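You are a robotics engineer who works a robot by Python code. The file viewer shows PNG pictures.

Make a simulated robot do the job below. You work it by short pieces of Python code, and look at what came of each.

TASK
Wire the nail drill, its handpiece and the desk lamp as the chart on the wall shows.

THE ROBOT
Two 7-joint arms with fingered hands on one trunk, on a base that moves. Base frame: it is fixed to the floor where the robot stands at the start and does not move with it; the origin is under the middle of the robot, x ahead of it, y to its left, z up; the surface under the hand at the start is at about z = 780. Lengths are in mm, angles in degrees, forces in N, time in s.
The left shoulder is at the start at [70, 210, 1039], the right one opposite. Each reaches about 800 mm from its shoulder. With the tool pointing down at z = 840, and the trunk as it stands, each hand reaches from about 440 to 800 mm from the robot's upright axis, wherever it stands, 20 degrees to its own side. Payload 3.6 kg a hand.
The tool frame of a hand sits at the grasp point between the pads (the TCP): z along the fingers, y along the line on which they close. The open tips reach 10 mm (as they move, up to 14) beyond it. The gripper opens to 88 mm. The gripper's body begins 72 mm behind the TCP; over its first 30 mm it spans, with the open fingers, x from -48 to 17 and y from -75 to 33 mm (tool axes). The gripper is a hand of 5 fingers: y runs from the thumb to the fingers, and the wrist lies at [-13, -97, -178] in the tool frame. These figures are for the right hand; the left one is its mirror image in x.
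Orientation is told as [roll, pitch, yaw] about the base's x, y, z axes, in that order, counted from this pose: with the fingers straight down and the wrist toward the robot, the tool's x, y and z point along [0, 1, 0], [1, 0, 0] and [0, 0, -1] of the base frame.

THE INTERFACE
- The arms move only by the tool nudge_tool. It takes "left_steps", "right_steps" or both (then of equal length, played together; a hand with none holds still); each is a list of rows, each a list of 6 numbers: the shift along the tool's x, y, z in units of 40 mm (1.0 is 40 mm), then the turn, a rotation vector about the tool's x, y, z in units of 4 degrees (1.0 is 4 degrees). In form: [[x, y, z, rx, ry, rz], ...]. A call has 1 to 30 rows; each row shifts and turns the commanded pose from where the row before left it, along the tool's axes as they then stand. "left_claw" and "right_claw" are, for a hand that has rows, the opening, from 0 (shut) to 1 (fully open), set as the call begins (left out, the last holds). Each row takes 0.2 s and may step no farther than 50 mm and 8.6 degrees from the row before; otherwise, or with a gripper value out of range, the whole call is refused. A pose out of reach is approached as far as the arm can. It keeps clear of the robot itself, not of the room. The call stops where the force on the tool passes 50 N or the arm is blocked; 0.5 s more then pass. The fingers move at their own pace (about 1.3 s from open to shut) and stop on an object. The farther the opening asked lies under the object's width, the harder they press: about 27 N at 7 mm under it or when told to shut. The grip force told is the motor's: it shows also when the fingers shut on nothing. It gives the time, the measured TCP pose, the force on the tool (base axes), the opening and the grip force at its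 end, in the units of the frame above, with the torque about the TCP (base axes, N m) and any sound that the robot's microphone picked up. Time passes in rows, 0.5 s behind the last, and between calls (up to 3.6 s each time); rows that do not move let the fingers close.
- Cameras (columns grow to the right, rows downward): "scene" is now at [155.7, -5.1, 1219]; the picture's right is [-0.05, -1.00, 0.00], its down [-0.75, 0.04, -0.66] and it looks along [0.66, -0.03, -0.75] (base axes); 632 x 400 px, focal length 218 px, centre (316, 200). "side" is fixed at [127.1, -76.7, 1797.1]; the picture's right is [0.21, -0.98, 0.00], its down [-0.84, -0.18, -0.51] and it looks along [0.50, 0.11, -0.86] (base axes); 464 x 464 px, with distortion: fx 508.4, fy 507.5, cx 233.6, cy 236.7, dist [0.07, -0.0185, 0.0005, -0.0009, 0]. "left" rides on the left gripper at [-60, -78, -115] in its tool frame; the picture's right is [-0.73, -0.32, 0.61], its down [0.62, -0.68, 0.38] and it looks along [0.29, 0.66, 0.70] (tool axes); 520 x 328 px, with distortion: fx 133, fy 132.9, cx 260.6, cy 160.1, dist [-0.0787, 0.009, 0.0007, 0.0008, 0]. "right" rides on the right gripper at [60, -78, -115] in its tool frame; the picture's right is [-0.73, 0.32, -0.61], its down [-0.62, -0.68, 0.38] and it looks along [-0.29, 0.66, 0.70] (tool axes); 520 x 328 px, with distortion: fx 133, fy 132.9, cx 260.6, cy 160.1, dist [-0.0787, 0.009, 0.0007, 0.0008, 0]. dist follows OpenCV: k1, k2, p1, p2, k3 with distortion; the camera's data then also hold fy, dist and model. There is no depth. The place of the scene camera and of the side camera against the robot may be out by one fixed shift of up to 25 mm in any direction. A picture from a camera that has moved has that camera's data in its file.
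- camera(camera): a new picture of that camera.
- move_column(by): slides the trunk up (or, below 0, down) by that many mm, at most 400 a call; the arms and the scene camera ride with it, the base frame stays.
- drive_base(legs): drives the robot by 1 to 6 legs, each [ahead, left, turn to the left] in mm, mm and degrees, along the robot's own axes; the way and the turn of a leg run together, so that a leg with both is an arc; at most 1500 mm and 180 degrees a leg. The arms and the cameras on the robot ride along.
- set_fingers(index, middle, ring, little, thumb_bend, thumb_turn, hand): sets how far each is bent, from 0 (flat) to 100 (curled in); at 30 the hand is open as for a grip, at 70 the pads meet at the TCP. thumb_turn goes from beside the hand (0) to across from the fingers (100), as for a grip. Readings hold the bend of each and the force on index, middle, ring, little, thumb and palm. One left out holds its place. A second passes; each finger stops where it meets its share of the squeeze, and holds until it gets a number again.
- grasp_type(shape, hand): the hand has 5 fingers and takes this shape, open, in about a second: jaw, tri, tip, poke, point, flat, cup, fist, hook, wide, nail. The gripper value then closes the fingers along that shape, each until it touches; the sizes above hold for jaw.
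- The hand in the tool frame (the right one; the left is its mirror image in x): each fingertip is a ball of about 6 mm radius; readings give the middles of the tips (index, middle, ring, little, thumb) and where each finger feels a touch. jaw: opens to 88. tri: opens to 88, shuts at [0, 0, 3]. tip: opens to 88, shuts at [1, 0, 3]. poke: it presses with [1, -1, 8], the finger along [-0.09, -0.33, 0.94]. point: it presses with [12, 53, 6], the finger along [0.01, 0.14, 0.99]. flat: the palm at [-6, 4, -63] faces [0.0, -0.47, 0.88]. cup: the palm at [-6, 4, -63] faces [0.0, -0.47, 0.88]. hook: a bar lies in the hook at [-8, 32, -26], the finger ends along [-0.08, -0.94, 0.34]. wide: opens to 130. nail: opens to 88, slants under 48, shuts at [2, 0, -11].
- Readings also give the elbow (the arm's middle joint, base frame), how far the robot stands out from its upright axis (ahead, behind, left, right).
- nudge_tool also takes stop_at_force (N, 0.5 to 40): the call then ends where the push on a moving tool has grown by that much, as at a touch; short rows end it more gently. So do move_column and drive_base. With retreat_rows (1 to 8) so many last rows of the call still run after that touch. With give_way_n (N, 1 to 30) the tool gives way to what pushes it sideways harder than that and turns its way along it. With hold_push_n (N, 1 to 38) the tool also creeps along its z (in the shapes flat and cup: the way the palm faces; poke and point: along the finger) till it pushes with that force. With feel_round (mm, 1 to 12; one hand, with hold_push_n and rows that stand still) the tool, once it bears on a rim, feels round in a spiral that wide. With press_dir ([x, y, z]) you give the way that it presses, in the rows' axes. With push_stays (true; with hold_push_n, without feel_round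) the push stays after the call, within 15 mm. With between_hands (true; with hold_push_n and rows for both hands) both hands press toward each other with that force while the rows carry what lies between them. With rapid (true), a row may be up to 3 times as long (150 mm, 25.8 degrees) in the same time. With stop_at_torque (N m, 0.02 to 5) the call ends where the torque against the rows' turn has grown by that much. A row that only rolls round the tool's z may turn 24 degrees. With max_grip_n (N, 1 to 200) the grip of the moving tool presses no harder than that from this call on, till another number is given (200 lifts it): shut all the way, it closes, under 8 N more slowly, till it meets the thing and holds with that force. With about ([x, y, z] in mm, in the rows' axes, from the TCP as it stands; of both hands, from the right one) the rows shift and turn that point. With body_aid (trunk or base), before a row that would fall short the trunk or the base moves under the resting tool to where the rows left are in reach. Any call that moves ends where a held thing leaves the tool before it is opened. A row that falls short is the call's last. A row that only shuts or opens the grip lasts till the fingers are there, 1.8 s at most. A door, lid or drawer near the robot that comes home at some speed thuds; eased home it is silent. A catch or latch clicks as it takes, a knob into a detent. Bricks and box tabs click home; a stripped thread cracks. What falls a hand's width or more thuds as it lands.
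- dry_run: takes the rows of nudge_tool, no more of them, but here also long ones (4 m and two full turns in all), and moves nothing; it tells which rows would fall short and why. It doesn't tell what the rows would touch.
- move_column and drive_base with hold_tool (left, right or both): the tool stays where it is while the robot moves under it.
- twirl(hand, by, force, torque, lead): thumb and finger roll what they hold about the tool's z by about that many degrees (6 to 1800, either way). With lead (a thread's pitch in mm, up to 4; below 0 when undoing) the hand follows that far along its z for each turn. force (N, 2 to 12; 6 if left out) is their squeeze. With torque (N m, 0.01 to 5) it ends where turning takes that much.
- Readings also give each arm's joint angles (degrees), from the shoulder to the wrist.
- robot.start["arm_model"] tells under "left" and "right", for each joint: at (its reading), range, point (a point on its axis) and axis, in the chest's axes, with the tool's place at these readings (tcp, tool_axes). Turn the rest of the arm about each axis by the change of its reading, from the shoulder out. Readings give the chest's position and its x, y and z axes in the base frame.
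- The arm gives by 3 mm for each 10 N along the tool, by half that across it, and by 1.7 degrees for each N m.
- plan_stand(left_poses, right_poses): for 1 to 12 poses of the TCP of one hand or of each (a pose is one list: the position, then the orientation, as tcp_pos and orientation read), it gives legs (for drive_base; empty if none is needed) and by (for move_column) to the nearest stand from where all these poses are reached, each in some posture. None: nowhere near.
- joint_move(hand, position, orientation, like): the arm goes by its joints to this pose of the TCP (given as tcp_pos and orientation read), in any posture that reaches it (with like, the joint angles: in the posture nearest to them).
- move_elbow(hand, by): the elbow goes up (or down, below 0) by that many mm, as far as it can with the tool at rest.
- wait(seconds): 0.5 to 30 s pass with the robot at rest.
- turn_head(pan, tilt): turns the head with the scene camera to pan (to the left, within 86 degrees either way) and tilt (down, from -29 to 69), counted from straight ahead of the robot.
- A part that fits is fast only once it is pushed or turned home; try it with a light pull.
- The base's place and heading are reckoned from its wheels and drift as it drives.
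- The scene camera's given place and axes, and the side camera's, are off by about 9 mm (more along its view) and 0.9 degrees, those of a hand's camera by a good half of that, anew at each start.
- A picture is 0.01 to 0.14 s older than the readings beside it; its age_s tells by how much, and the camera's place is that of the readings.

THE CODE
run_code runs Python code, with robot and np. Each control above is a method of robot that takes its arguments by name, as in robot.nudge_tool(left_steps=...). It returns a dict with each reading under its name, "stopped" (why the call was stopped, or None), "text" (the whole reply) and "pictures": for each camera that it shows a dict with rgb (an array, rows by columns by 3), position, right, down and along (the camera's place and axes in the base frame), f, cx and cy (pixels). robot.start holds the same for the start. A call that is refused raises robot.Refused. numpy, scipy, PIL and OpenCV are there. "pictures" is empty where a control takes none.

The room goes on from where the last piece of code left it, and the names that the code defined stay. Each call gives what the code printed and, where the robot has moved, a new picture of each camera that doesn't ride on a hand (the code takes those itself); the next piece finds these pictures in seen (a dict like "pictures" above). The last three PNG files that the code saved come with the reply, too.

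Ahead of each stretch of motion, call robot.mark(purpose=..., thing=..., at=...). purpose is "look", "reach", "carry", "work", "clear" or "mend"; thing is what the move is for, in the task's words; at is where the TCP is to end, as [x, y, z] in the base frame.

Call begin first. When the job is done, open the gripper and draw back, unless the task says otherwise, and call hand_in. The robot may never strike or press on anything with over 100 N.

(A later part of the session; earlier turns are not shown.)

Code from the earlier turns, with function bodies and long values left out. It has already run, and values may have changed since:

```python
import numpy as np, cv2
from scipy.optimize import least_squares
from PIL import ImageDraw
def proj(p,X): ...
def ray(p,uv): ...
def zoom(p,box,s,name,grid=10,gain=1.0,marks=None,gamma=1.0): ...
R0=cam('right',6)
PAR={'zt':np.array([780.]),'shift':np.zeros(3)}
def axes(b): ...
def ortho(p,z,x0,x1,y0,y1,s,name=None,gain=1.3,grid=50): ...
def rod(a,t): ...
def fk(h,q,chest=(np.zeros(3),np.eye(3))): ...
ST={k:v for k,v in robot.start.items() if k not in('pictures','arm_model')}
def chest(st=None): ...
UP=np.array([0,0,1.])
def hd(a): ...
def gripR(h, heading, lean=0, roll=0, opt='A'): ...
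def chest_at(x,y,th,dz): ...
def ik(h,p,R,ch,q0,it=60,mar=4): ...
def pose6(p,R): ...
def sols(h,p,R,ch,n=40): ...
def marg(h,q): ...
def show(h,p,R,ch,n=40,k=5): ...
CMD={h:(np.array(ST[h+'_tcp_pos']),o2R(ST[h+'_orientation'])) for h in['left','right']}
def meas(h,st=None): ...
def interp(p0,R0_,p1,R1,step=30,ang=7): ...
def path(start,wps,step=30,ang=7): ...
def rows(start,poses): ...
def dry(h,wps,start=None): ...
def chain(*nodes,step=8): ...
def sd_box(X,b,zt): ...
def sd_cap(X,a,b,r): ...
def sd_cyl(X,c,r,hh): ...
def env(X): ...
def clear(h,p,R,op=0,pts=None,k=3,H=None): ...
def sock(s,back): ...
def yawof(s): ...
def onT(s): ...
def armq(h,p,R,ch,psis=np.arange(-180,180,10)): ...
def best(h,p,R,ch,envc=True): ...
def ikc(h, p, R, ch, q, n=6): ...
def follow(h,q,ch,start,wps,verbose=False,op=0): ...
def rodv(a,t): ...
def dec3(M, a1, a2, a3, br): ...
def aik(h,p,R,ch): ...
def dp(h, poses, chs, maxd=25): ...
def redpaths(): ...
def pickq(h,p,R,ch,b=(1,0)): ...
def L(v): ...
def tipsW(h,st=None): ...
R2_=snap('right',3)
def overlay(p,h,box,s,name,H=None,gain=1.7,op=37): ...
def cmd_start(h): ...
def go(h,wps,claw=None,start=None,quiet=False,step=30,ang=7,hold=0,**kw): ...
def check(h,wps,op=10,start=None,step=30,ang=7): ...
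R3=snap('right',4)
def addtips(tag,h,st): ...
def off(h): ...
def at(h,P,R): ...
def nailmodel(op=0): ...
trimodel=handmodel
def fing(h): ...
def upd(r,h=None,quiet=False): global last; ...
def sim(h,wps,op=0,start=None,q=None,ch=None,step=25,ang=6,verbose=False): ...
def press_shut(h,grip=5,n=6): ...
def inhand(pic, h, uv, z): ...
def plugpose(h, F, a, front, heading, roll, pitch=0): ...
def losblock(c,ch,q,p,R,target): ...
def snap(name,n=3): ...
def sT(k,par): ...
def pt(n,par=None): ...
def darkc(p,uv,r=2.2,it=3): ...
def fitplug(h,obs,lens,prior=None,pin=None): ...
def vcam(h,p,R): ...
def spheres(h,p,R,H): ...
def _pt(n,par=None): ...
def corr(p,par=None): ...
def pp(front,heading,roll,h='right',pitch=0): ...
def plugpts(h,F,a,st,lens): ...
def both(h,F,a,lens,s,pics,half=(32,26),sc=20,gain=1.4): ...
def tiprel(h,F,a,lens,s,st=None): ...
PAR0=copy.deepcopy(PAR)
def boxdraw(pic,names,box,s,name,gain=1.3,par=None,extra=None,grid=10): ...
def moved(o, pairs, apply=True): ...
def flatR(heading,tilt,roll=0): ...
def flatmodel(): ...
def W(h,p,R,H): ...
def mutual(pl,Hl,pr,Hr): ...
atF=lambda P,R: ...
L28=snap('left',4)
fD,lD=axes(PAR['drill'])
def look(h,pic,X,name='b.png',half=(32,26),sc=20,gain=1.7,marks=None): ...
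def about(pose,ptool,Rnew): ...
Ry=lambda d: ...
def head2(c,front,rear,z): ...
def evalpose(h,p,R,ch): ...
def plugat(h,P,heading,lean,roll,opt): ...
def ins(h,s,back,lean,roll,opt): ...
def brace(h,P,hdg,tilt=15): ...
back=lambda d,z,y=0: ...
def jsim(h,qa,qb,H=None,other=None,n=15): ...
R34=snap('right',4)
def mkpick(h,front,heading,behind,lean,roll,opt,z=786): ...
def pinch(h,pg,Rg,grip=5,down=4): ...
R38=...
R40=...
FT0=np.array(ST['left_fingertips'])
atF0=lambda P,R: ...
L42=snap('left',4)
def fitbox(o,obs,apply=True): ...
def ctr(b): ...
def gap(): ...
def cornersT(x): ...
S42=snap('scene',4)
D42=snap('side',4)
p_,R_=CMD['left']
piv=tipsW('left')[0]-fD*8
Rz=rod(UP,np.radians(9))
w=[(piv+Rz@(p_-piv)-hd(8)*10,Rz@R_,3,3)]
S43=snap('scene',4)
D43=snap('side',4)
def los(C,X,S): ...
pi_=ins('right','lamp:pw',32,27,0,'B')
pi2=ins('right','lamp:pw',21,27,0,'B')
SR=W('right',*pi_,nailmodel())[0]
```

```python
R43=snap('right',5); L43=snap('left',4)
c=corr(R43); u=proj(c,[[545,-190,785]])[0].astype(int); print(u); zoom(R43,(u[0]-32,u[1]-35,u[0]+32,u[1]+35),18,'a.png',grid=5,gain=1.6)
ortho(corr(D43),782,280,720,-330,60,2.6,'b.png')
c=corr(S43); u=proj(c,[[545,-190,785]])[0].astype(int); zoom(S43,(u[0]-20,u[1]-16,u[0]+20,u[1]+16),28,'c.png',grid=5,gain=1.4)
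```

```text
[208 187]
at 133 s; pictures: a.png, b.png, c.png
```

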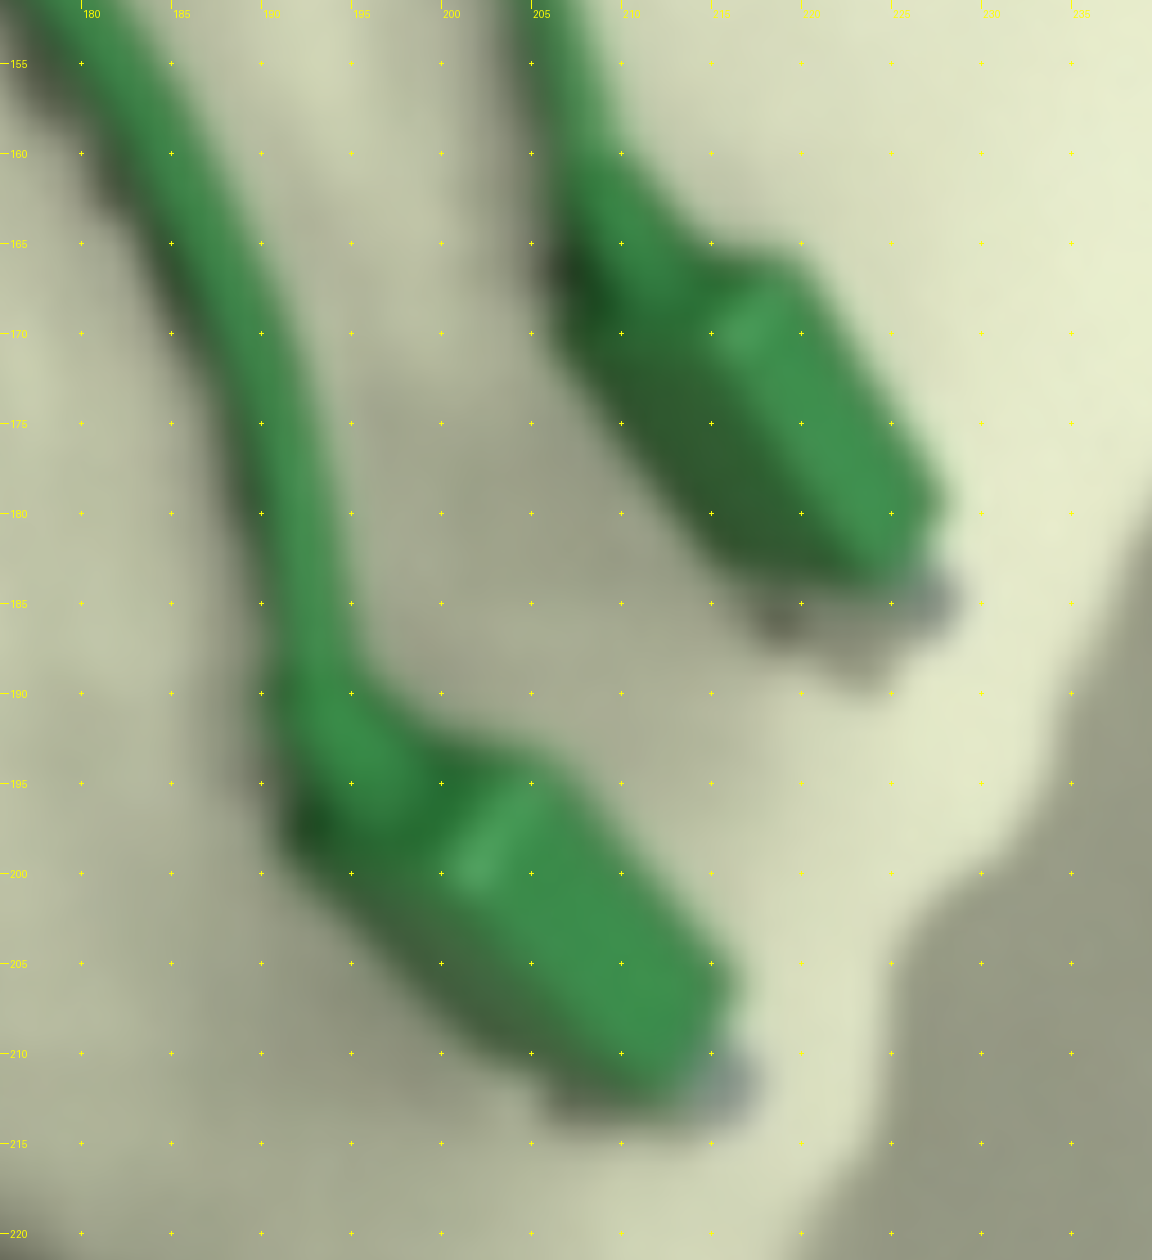

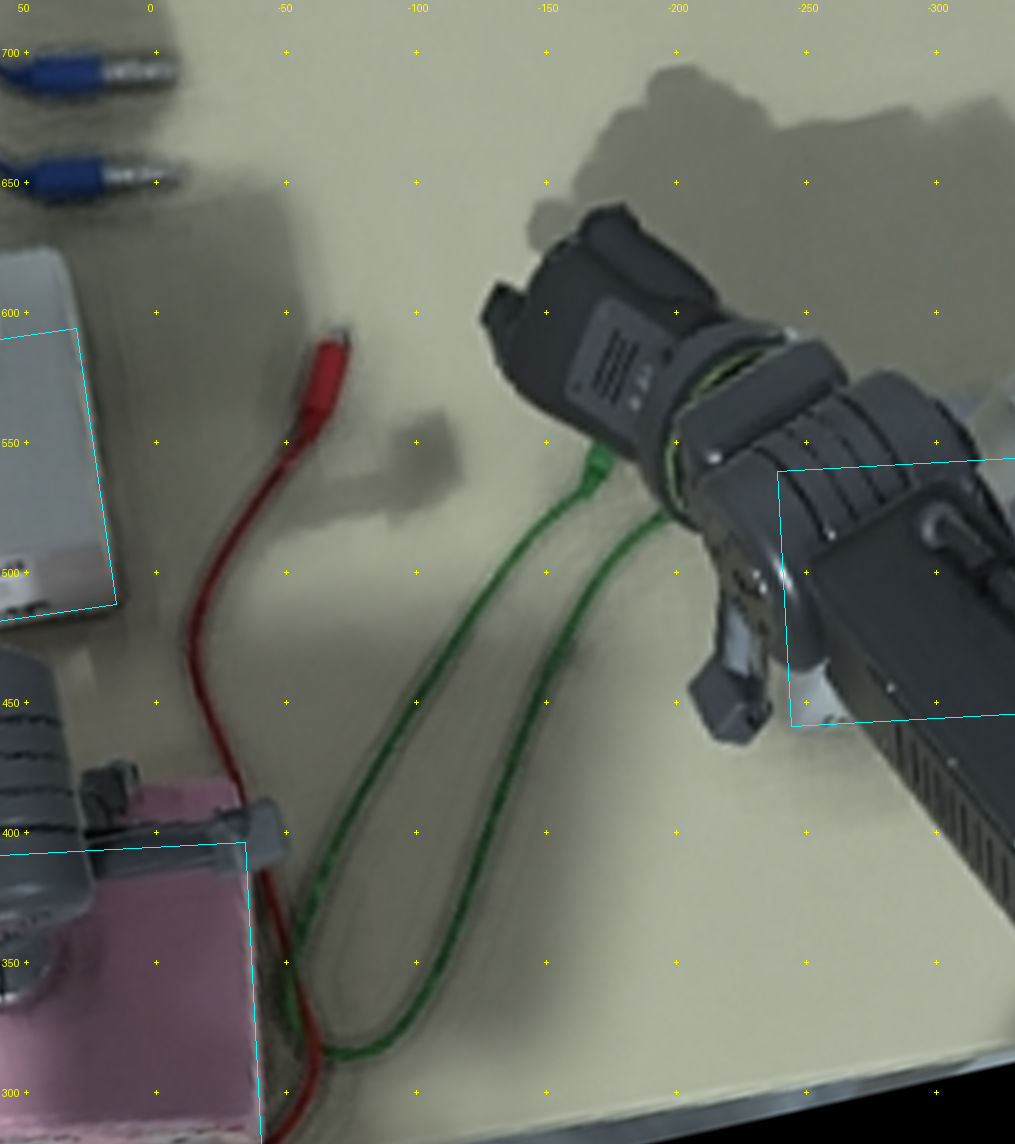

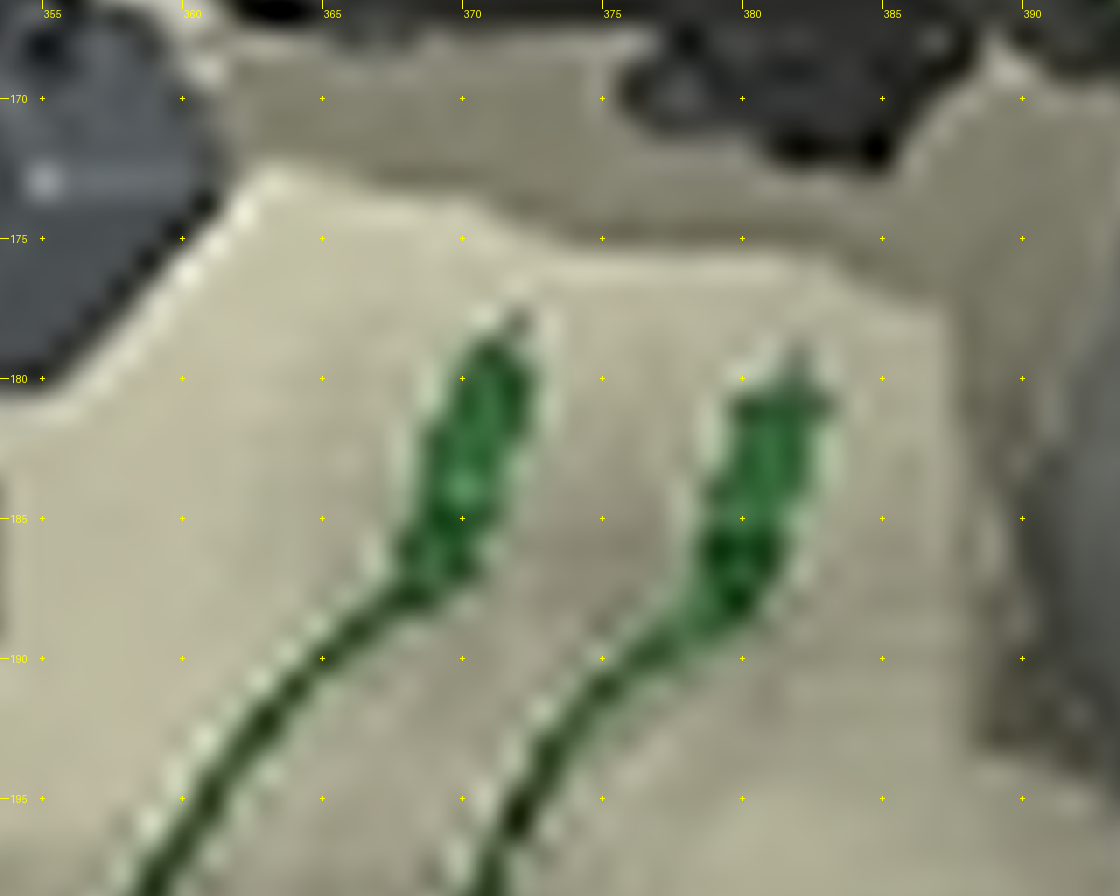

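```python
def boxpts(x):
    a=hd(x[2]); l=hd(x[2]+90); o=np.r_[x[:2],PAR['zt'][0]]; Ln,Wd,Ht=x[3:6]
    return {t+e+s:o+UP*Ht*(t=='t')-a*Ln*(e=='B')+l*Wd/2*(1 if s=='L' else -1) for t in'tb' for e in'FB' for s in'LR'}
def fitg(pic,ob,x0):
    c=corr(pic); s=least_squares(lambda x:np.concatenate([proj(c,[boxpts(x)[k]])[0]-ob[k] for k in ob]),x0); print('front,heading,L,W,H',s.x.round(1),'res',np.abs(s.fun).max().round(1)); return s.x
xL=fitg(R43,{'tBR':(214.3,170.3),'tBL':(219.7,166),'tFL':(228.3,179.3),'tFR':(224,184.3),'bBR':(206.5,171),'bFR':(215.7,183.3)},[565,-180,-25,27,12,10])
xR=fitg(R43,{'tBR':(199.7,200.7),'tBL':(206,193.3),'tFL':(216.7,206),'tFR':(211.7,213),'bBR':(191.5,199),'bFR':(203,210.5)},[555,-215,-25,27,12,10])
c=corr(L43); u=proj(c,[[545,-190,785]])[0].astype(int); print(u)
c=corr(L42); u=proj(c,[pt('lamp:pw')])[0].astype(int); zoom(L42,(u[0]-22,u[1]-18,u[0]+22,u[1]+18),26,'a.png',grid=5,gain=1.5)
zoom(R34,(53,98,95,134),26,'b.png',grid=5,gain=1.2)
c=corr(L28); u=proj(c,[pt('pack:usb')])[0].astype(int); zoom(L28,(u[0]-25,u[1]-25,u[0]+25,min(u[1]+20,328)),20,'c.png',grid=5,gain=1.5)
```

```text
front,heading,L,W,H [ 561.8 -178.4  -25.5   24.2    9.    13.2] res 0.9
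front,heading,L,W,H [ 553.7 -212.3  -26.5   24.3    9.5   13.1] res 0.6
[333  -1]
at 133 s; pictures: a.png, b.png, c.png
```

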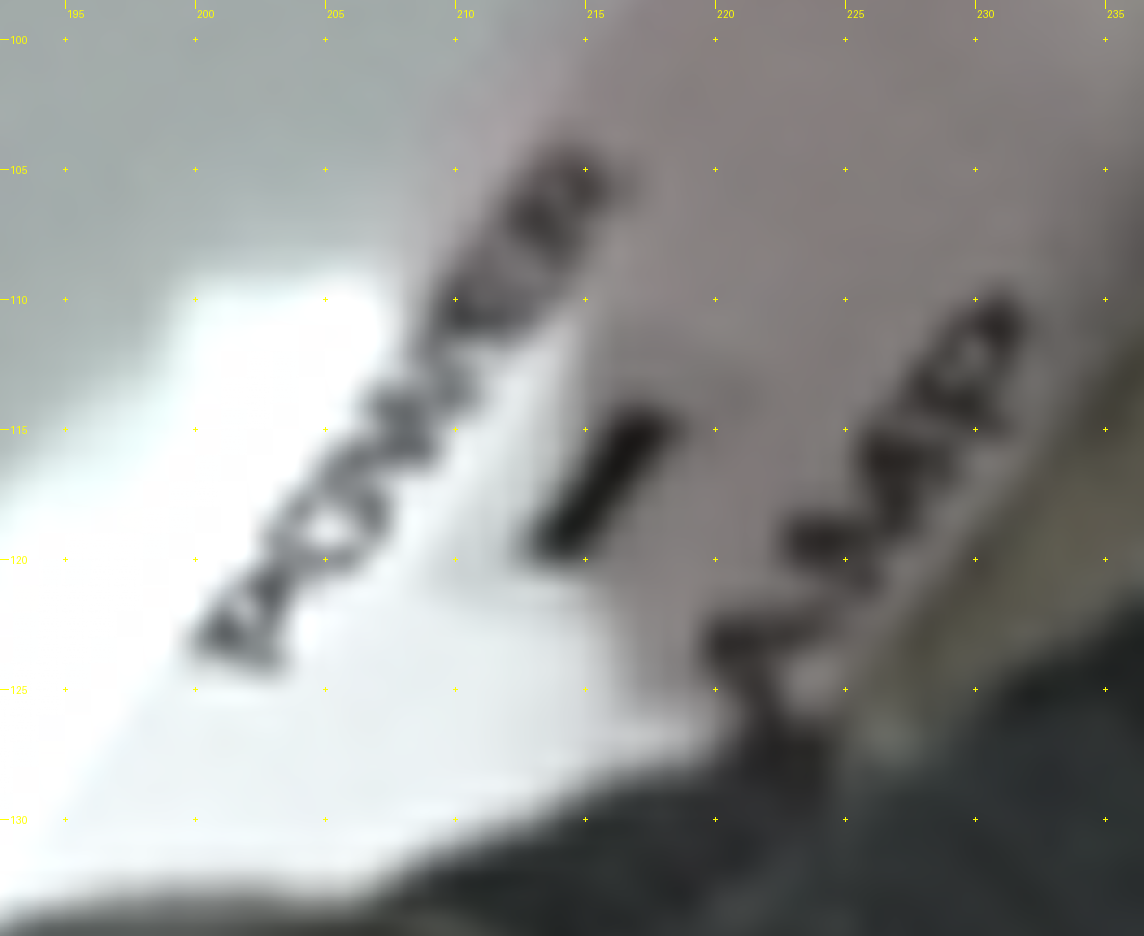

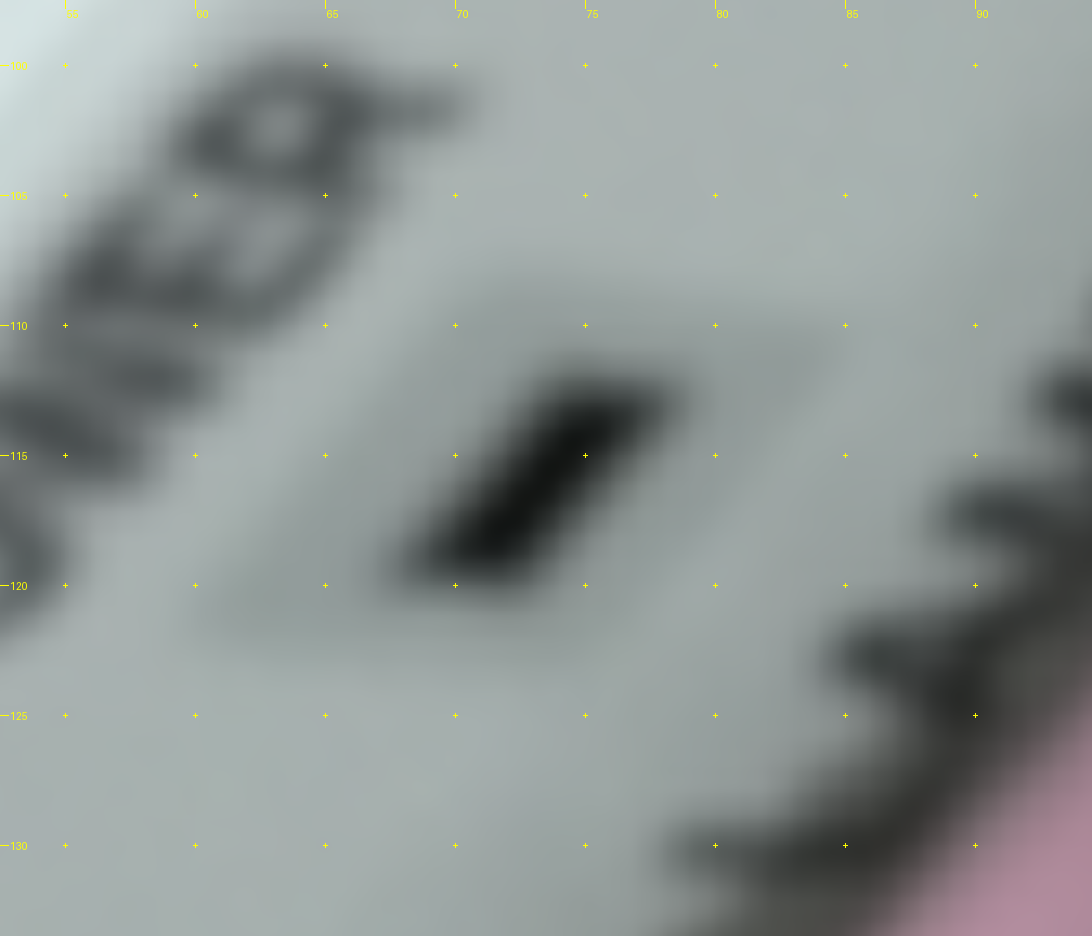

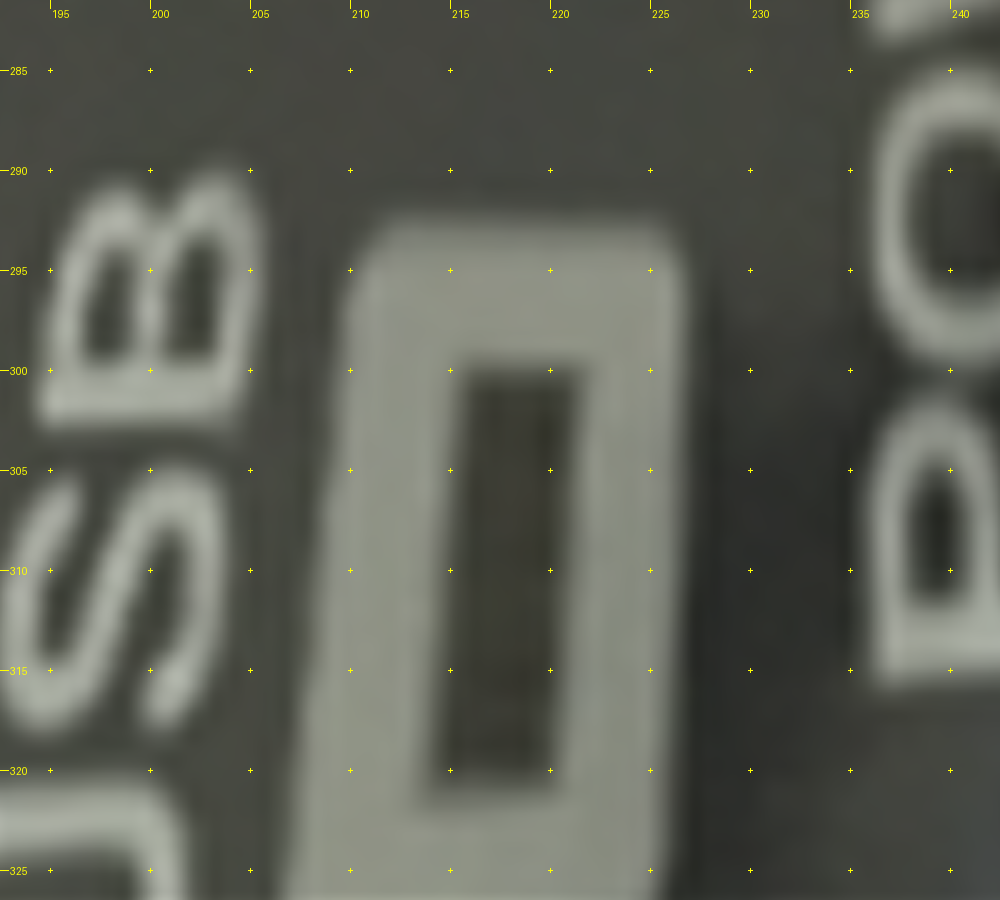

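```python
def onface(pic,uv,s):
    c=corr(pic); f,l=axes(PAR[s.split(':')[0]]); o=pt(s); d=np.array(ray(c,uv)).reshape(-1,3)[-1]; t=(o-c['position'])@f/(d@f); X=c['position']+d*t-o; return np.array([X@l,X[2]])
for pic,s,us in((R34,'lamp:pw',[(73.7,112),(79,112.3),(73,120.2),(67.5,120)]),(L42,'lamp:pw',[(216,114.2),(218.8,114.4),(215.2,120.2),(212.5,120.1)]),(L28,'pack:usb',[(215.5,299.7),(221.8,299.7),(220.5,321.2),(213.5,321.8)])):
    print(s,[onface(pic,u,s).round(1).tolist() for u in us])
def drawg(pic,xs,box,s,name,gain=1.5,pin=(7.5,3,8.5)):
    c=corr(pic); im=zoom(pic,box,s,None,grid=5,gain=gain); d=ImageDraw.Draw(im)
    for x in xs:
        for col,(Lp,Wp,Hp) in(((255,0,0),pin),((0,0,255),(pin[0],pin[2],pin[1]))):
            B=boxpts(np.r_[x[:2]+hd(x[2])[:2]*Lp,x[2],Lp,Wp,Hp]); B={k:v+UP*(x[5]-Hp)/2 for k,v in B.items()}
            for e in[('tFL','tFR'),('tFR','bFR'),('bFR','bFL'),('bFL','tFL'),('tFL','tBL'),('tFR','tBR')]:
                u=(proj(c,[B[e[0]],B[e[1]]])-box[:2]+.5)*s; d.line([tuple(u[0]),tuple(u[1])],fill=col)
    im.save(name)
drawg(R43,[xL,xR],(200,170,240,222),24,'a.png')
c=corr(R38); print(proj(c,[[570,-187,786]]))
for nm,pic in(('R0',R0),('R2',R2_),('R3',R3)):
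    print(nm,corr(pic)['position'].round(0),proj(corr(pic),[PAR['g1'],PAR['g2']]).round(0).tolist())
u=proj(corr(R0),[(PAR['g1']+PAR['g2'])/2])[0].astype(int); zoom(R0,(u[0]-35,u[1]-30,u[0]+35,u[1]+30),16,'b.png',grid=5,gain=1.5)
zoom(R40,(195,170,240,228),20,'c.png',grid=5,gain=1.5)
```

```text
lamp:pw [[-6.3, 1.1], [-7.1, -4.9], [6.8, -5.4], [7.4, 0.6]]
lamp:pw [[-6.2, 5.1], [-7.8, -1.1], [5.5, -2.7], [7.0, 3.3]]
pack:usb [[-5.3, 4.0], [-5.3, -2.7], [9.3, -2.7], [9.2, 4.1]]
[[237.29281306 325.8234325 ]]
R0 [ 425. -163. 1267.] [[214.0, 195.0], [224.0, 190.0]]
R2 [ 480. -499. 1069.] [[172.0, 86.0], [156.0, 96.0]]
R3 [ 475. -122.  980.] [[102.0, 1244.0], [119.0, 3082.0]]
at 133 s; pictures: a.png, b.png, c.png
```

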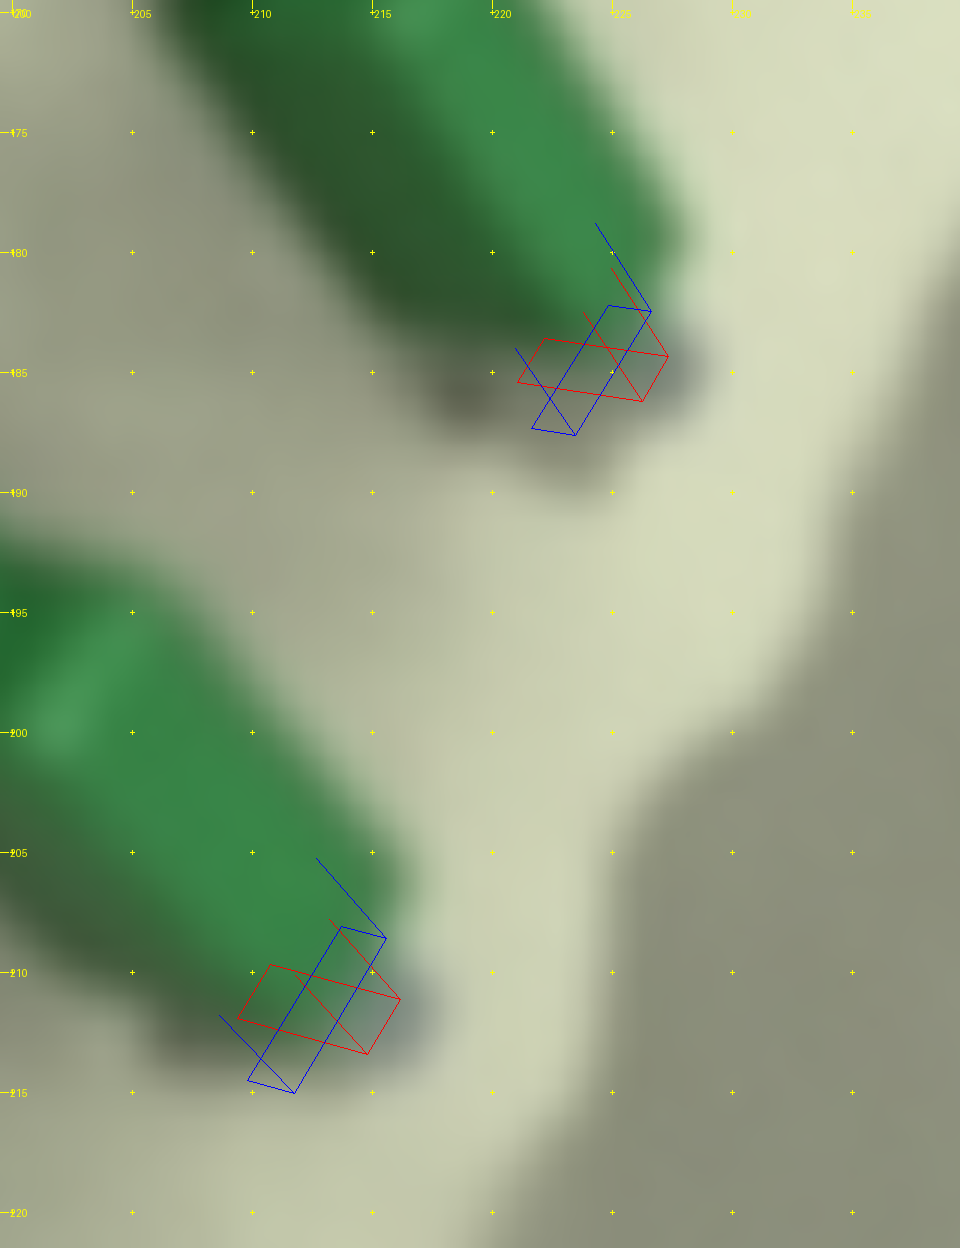

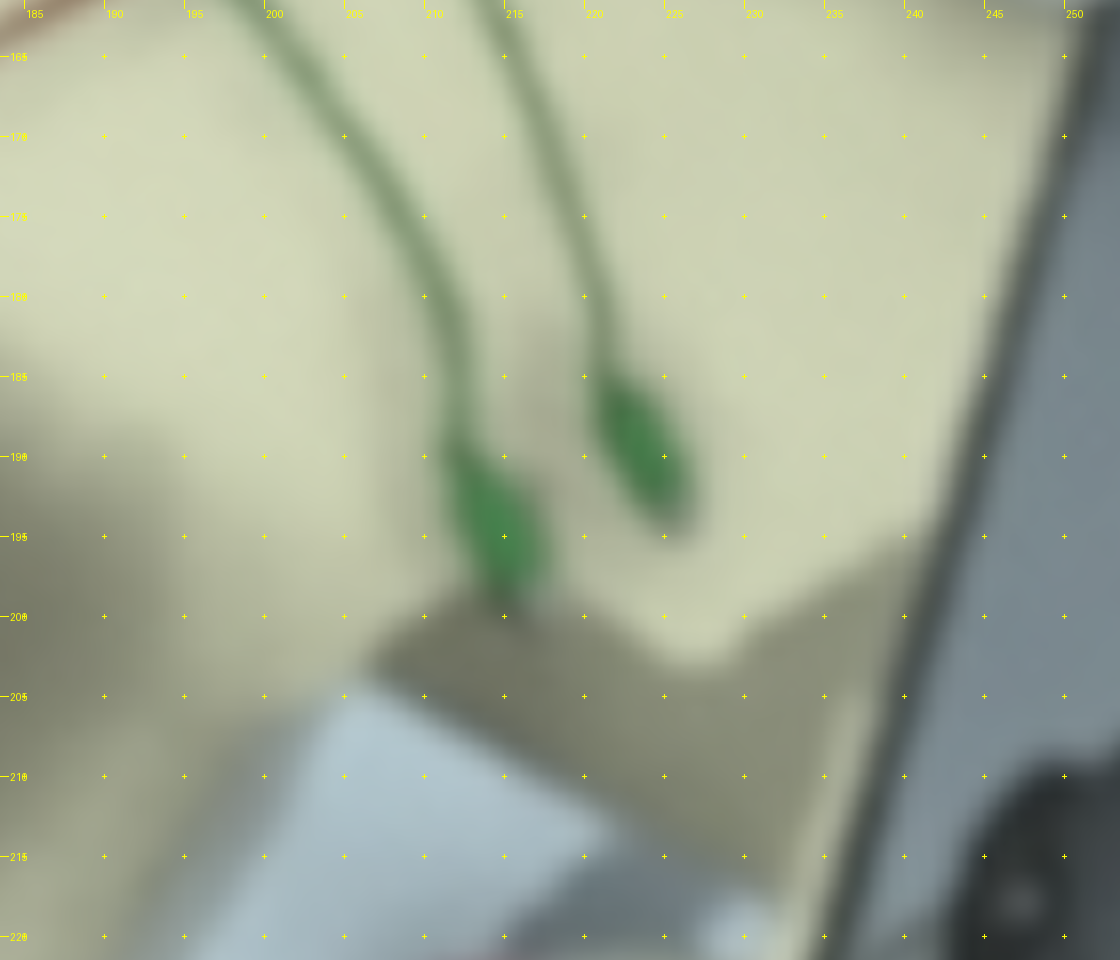

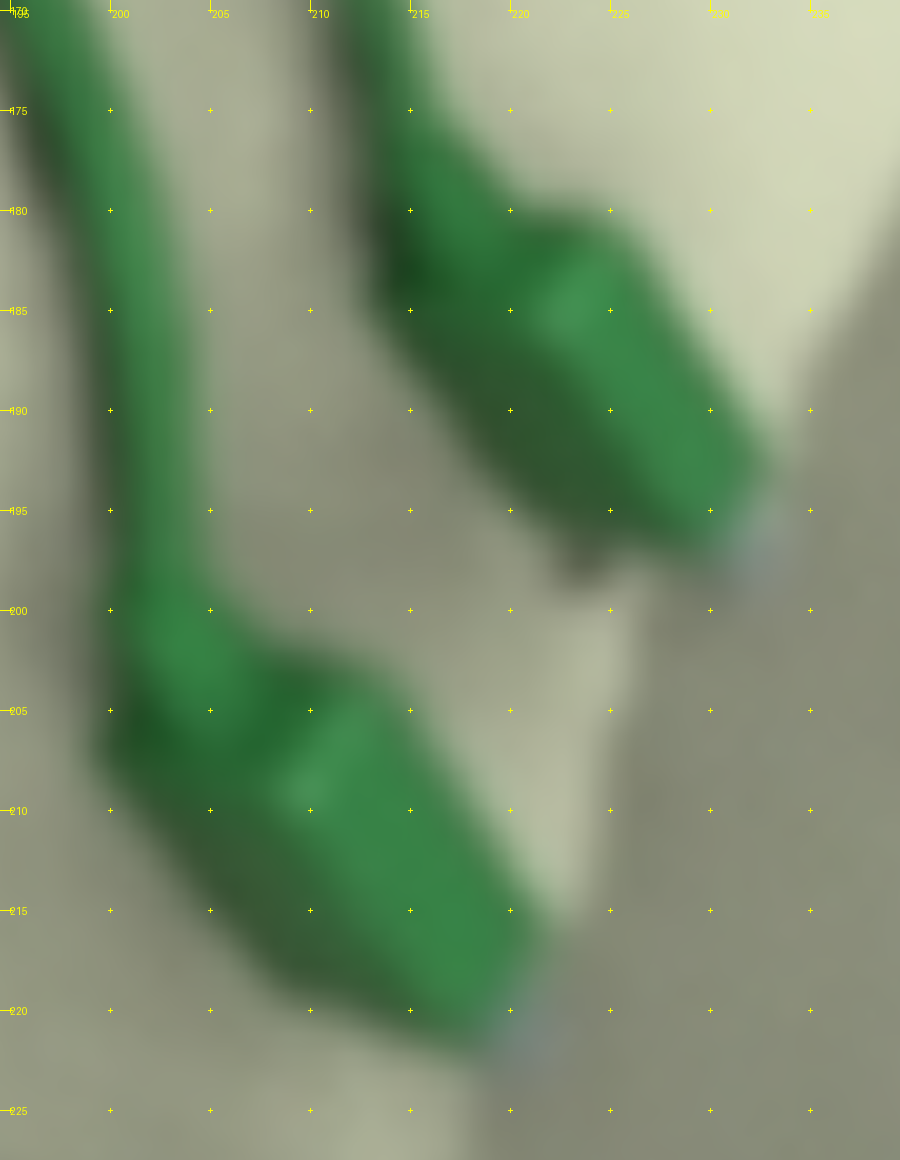

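```python
def tipmodel(op=0):
    H=nailmodel(); T=trimodel(op); H['index']=T['index']; H['thumb']=T['thumb']; return H
PT=np.array([2.5,0,2.5])
def tipat(P,heading,lean,roll=0): R=gripR('right',heading,lean,roll,'B'); return (np.array(P,float)-R@PT,R)
aL=hd(xL[2]); lL=hd(xL[2]+90); PL=np.r_[xL[:2],786.3]-aL*17
for lean in(10,15,20,25,30):
    a_=tipat(PL+lL*7,xL[2],lean); sc,(Q,S_,E)=evalpose('right',*a_,chest())
    print(lean,'pick',clear('right',*a_,0,None,2,tipmodel(7)),sc[1].round(),'| lamp',[clear('right',*tipat(sock('lamp:pw',b),8.2,lean),0,None,2,tipmodel()) for b in(28,17)],'| usb',clear('right',*tipat(sock('pack:usb',17),10.6,lean),0,None,1,tipmodel()))
FT=FT0.copy()
pb=brace('left',[524,80,862],-76,28); CMD['left']=CMD['left']; p_,R_=CMD['left']
wl=[(p_+hd(8)*10+[0,0,3],R_,6,5),(p_+hd(8)*16+[0,0,40],R_,20,5),atF([440,80,900],flatR(-60,35,4))+(30,7),pb+(25,7)]
Pl=path(CMD['left'],wl); print(len(Pl),[clear('left',*x,0,None,1,flatmodel())[0] for x in Pl[1::2]])
print(robot.dry_run(left_steps=rows(CMD['left'],Pl))['text'],(FT@pb[1].T+pb[0]).round(0).tolist())
```

```text
10 pick [(-8, 'piece', 'wrist'), (42, 'hp', 'flange')] [11. 11.] | lamp [[(8, 'lamp', 'ring'), (20, 'head', 'flange')], [(2, 'lamp', 'ring'), (15, 'head', 'flange')]] | usb [(-6, 'pack', 'ring')]
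15 pick [(0, 'piece', 'wrist'), (43, 'hp', 'thumb')] [15. 15.] | lamp [[(11, 'lamp', 'ring'), (27, 'drill', 'index')], [(4, 'lamp', 'ring'), (21, 'head', 'flange')]] | usb [(-3, 'pack', 'ring')]
20 pick [(10, 'piece', 'wrist'), (44, 'hp', 'thumb')] [21. 21.] | lamp [[(15, 'lamp', 'ring'), (21, 'drill', 'index')], [(7, 'lamp', 'ring'), (29, 'head', 'flange')]] | usb [(0, 'pack', 'little')]
25 pick [(19, 'piece', 'wrist'), (44, 'hp', 'flange')] [28. 28.] | lamp [[(15, 'drill', 'index'), (18, 'lamp', 'ring')], [(9, 'lamp', 'ring'), (26, 'drill', 'index')]] | usb [(2, 'pack', 'little')]
30 pick [(30, 'piece', 'wrist'), (44, 'hp', 'flange')] [35. 35.] | lamp [[(10, 'drill', 'index'), (21, 'lamp', 'ring')], [(11, 'lamp', 'thumb'), (17, 'drill', 'cam')]] | usb [(5, 'pack', 'little')]
21 [(1, 'drill', 'ring'), (26, 'drill', 'ring'), (39, 'drill', 'index'), (44, 'head', 'palm'), (42, 'head', 'palm'), (45, 'head', 'palm'), (45, 'drill', 'index'), (41, 'drill', 'index'), (33, 'lamp', 'middle'), (17, 'lamp', 'middle')]
every row is in reach
left fingertips at the last pose, as now bent (base frame): [[504.0, 87.0, 864.0], [524.0, 81.0, 864.0], [540.0, 90.0, 870.0], [554.0, 113.0, 879.0], [472.0, 111.0, 883.0]] [[503.0, 83.0, 864.0], [524.0, 80.0, 862.0], [541.0, 90.0, 866.0], [554.0, 112.0, 878.0], [471.0, 111.0, 882.0]]
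at 133 s; pictures: scene, side
```

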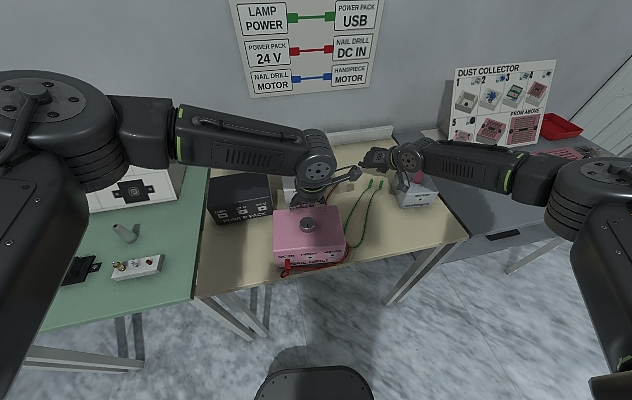

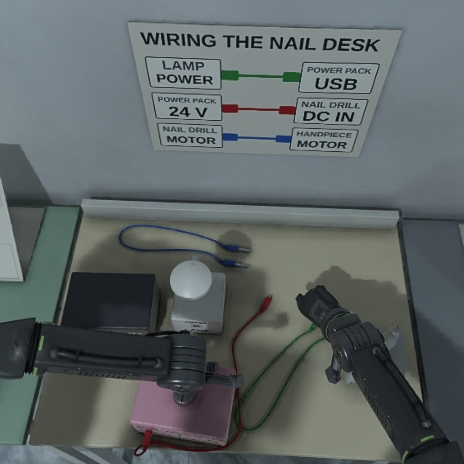

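```python
def go2(wl,wr,lc=None,rc=None,hold=0,**kw):
    Pl=path(CMD['left'],wl); Pr=path(CMD['right'],wr); n=max(len(Pl),len(Pr))+hold; assert n<=30,n
    Pl+=[Pl[-1]]*(n-len(Pl)); Pr+=[Pr[-1]]*(n-len(Pr)); a=dict(left_steps=rows(CMD['left'],Pl),right_steps=rows(CMD['right'],Pr))
    if lc is not None: a['left_claw']=lc
    if rc is not None: a['right_claw']=rc
    t_=robot.dry_run(left_steps=a['left_steps'],right_steps=a['right_steps'])['text']
    if 'short' in t_: print(t_); return None
    r=upd(robot.nudge_tool(**a,**kw))
    CMD['left'],CMD['right']=(Pl[-1],Pr[-1]) if not r['stopped'] else (meas('left'),meas('right')); return r
def truecmd(h):
    # commanded TCP position, from the fingertips that a dry run tells for a row of zeros
    import ast
    t_=robot.dry_run(**{h+'_steps':[[0]*6]})['text']; T=np.array(ast.literal_eval(t_[t_.index('[['):t_.index(']]')+2])); F=np.array(ST[h+'_fingertips'])
    return (T-F@CMD[h][1].T).mean(0)
pb=brace('left',[520,80,859],-76,28)
wl=[(p_+hd(8)*10+[0,0,3],R_,6,5),(p_+hd(8)*16+[0,0,40],R_,20,5),atF([440,80,900],flatR(-60,35,4))+(30,7),atF([495,80,880],pb[1])+(25,7),pb+(16,7)]
hov=tipat(PL+lL*7+[0,0,45],xL[2],28)
robot.mark(purpose='reach',thing='desk lamp (to hold it still) and green plug',at=L(pb[0]))
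r=go2(wl,[hov+(5,1.5)])
if r:
    r=upd(robot.grasp_type(shape='tip',hand='right'),'right'); print(ST['right_fingertips'])
    robot.mark(purpose='work',thing='desk lamp (hold it down)',at=L(pb[0]-[0,0,12]))
    r=go('left',[(pb[0]-[0,0,5],pb[1])],hold=8,hold_push_n=18,press_dir=[float(v) for v in pb[1].T@-UP],push_stays=True)
    print(ST['left_finger forces'],tipsW('left').round(0).tolist())
    L44=snap('left',4); zoom(L44,(0,0,520,328),3,'a.png',grid=20,gain=1.3)
```

```text
t 138.4 stopped: None
  left [493.9, 166.3, 842.5] [3.7, -0.1, -78.0] F [0.2, -0.1, -0.6] T [0.02, 0.03, -0.01] open 0.0 grip 0.1 q [81.0, 30.0, -96.0, 61.0, 118.0, -52.0, -61.0]
  right [549.1, -167.6, 833.3] [-27.9, -0.1, 64.7] F [0.1, 0.1, 0.2] T [-0.01, -0.04, 0.0] open 21.9 grip 0.1 q [84.0, 40.0, -107.0, 69.0, 98.0, -24.0, -48.0]
  > left joints allow a turn about the tool's z of: [30.0, -30.0]
  > right joints allow a turn about the tool's z of: [0.0, -60.0]
t 139.3 stopped: None
  right [549.1, -167.5, 833.3] [-27.9, -0.1, 64.7] F [0.1, -0.5, 0.1] T [0.0, -0.03, 0.02] open 80.6 grip 0.0 q [84.0, 40.0, -107.0, 69.0, 98.0, -24.0, -48.0]
[[-0.4, 48.6, 3.0], [-6.7, -3.4, -39.2], [-21.3, -6.4, -46.5], [-29.9, -7.0, -52.1], [0.2, -48.8, 1.6]]
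t 141.9 stopped: None
  left [494.7, 167.3, 826.5] [4.1, -2.6, -77.9] F [-2.6, 5.1, 15.0] T [-1.48, -0.43, -0.06] open 80.7 grip 0.1 q [77.0, 29.0, -93.0, 58.0, 119.0, -50.0, -65.0]
  > left joints allow a turn about the tool's z of: [30.0, -20.0]
[2.8, 11.6, 1.6, 0.0, 0.0, 0.1] [[500.0, 84.0, 853.0], [521.0, 80.0, 853.0], [537.0, 92.0, 853.0], [550.0, 116.0, 862.0], [469.0, 115.0, 864.0]]
at 142 s; pictures: scene, side, a.png
```

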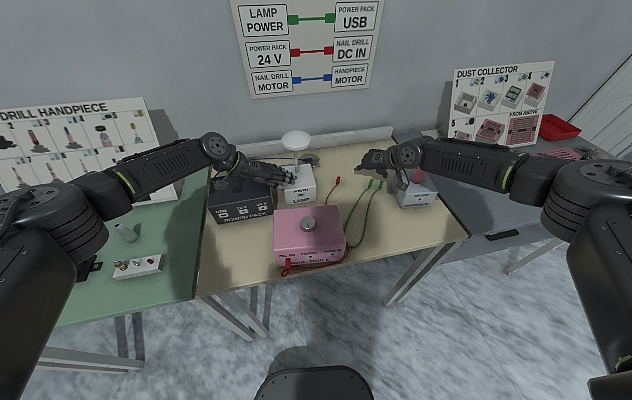

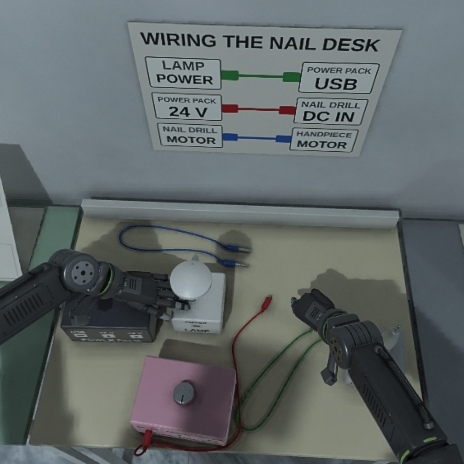

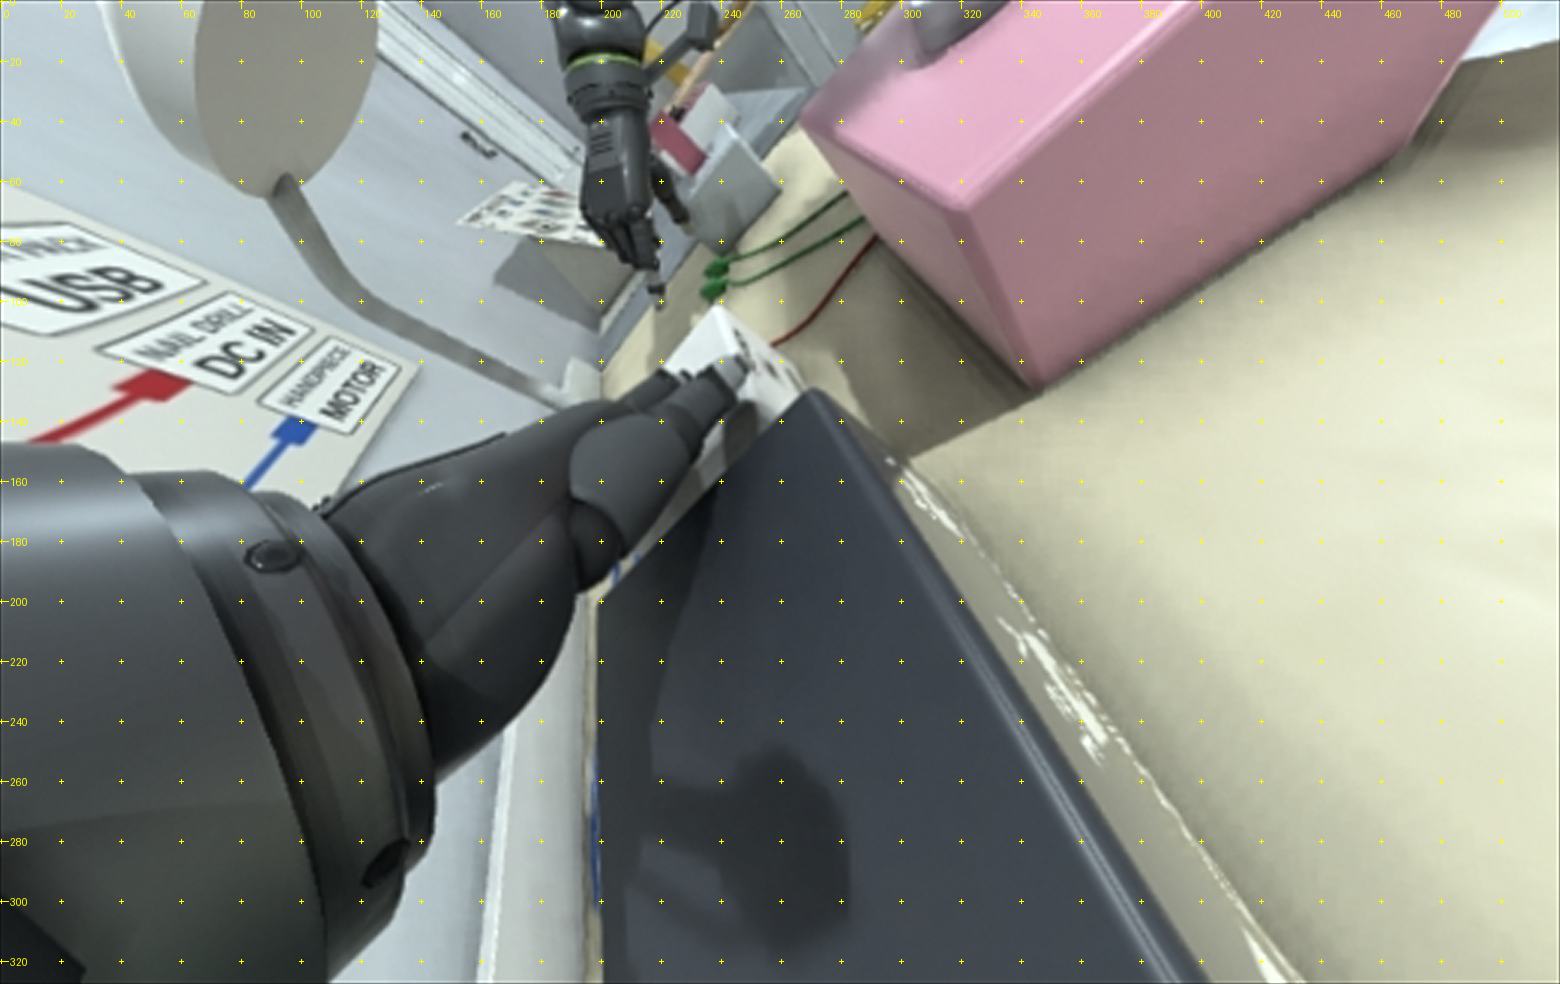

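```python
PT=np.array([0.5,0,2.5])
a_=tipat(PL+lL*6+[0,0,22],xL[2],28)
robot.mark(purpose='reach',thing='green plug',at=L(a_[0]-[0,0,17]))
r=go('right',[a_+(7,5)],claw=0.33,hold=2); print(off('right'),ST['right_fingertips'],tipsW('right')[[0,4]].round(1))
R45=snap('right',5); c=corr(R45); B=boxpts(xL); look('right',R45,PL,'a.png',half=(36,34),sc=17,marks=list(tipsW('right')[[0,4]])+list(B.values()))
```

```text
t 144.6 stopped: None
  right [546.3, -166.7, 810.5] [-28.0, -0.3, 64.6] F [0.7, 0.0, -0.7] T [0.0, -0.02, -0.02] open 26.5 grip 0.1 q [80.0, 38.0, -105.0, 66.0, 99.0, -22.0, -51.0]
  > right joints allow a turn about the tool's z of: [0.0, -50.0]
[2.03921385 1.3652142  0.24210476] [[0.7, 20.6, 3.4], [-6.7, -3.4, -39.2], [-21.3, -6.4, -46.5], [-29.9, -7.0, -52.1], [0.1, -20.3, 2.5]] [[ 556.  -148.5  807.3]
 [ 538.6 -185.5  808.1]]
at 145 s; pictures: scene, side, a.png
```

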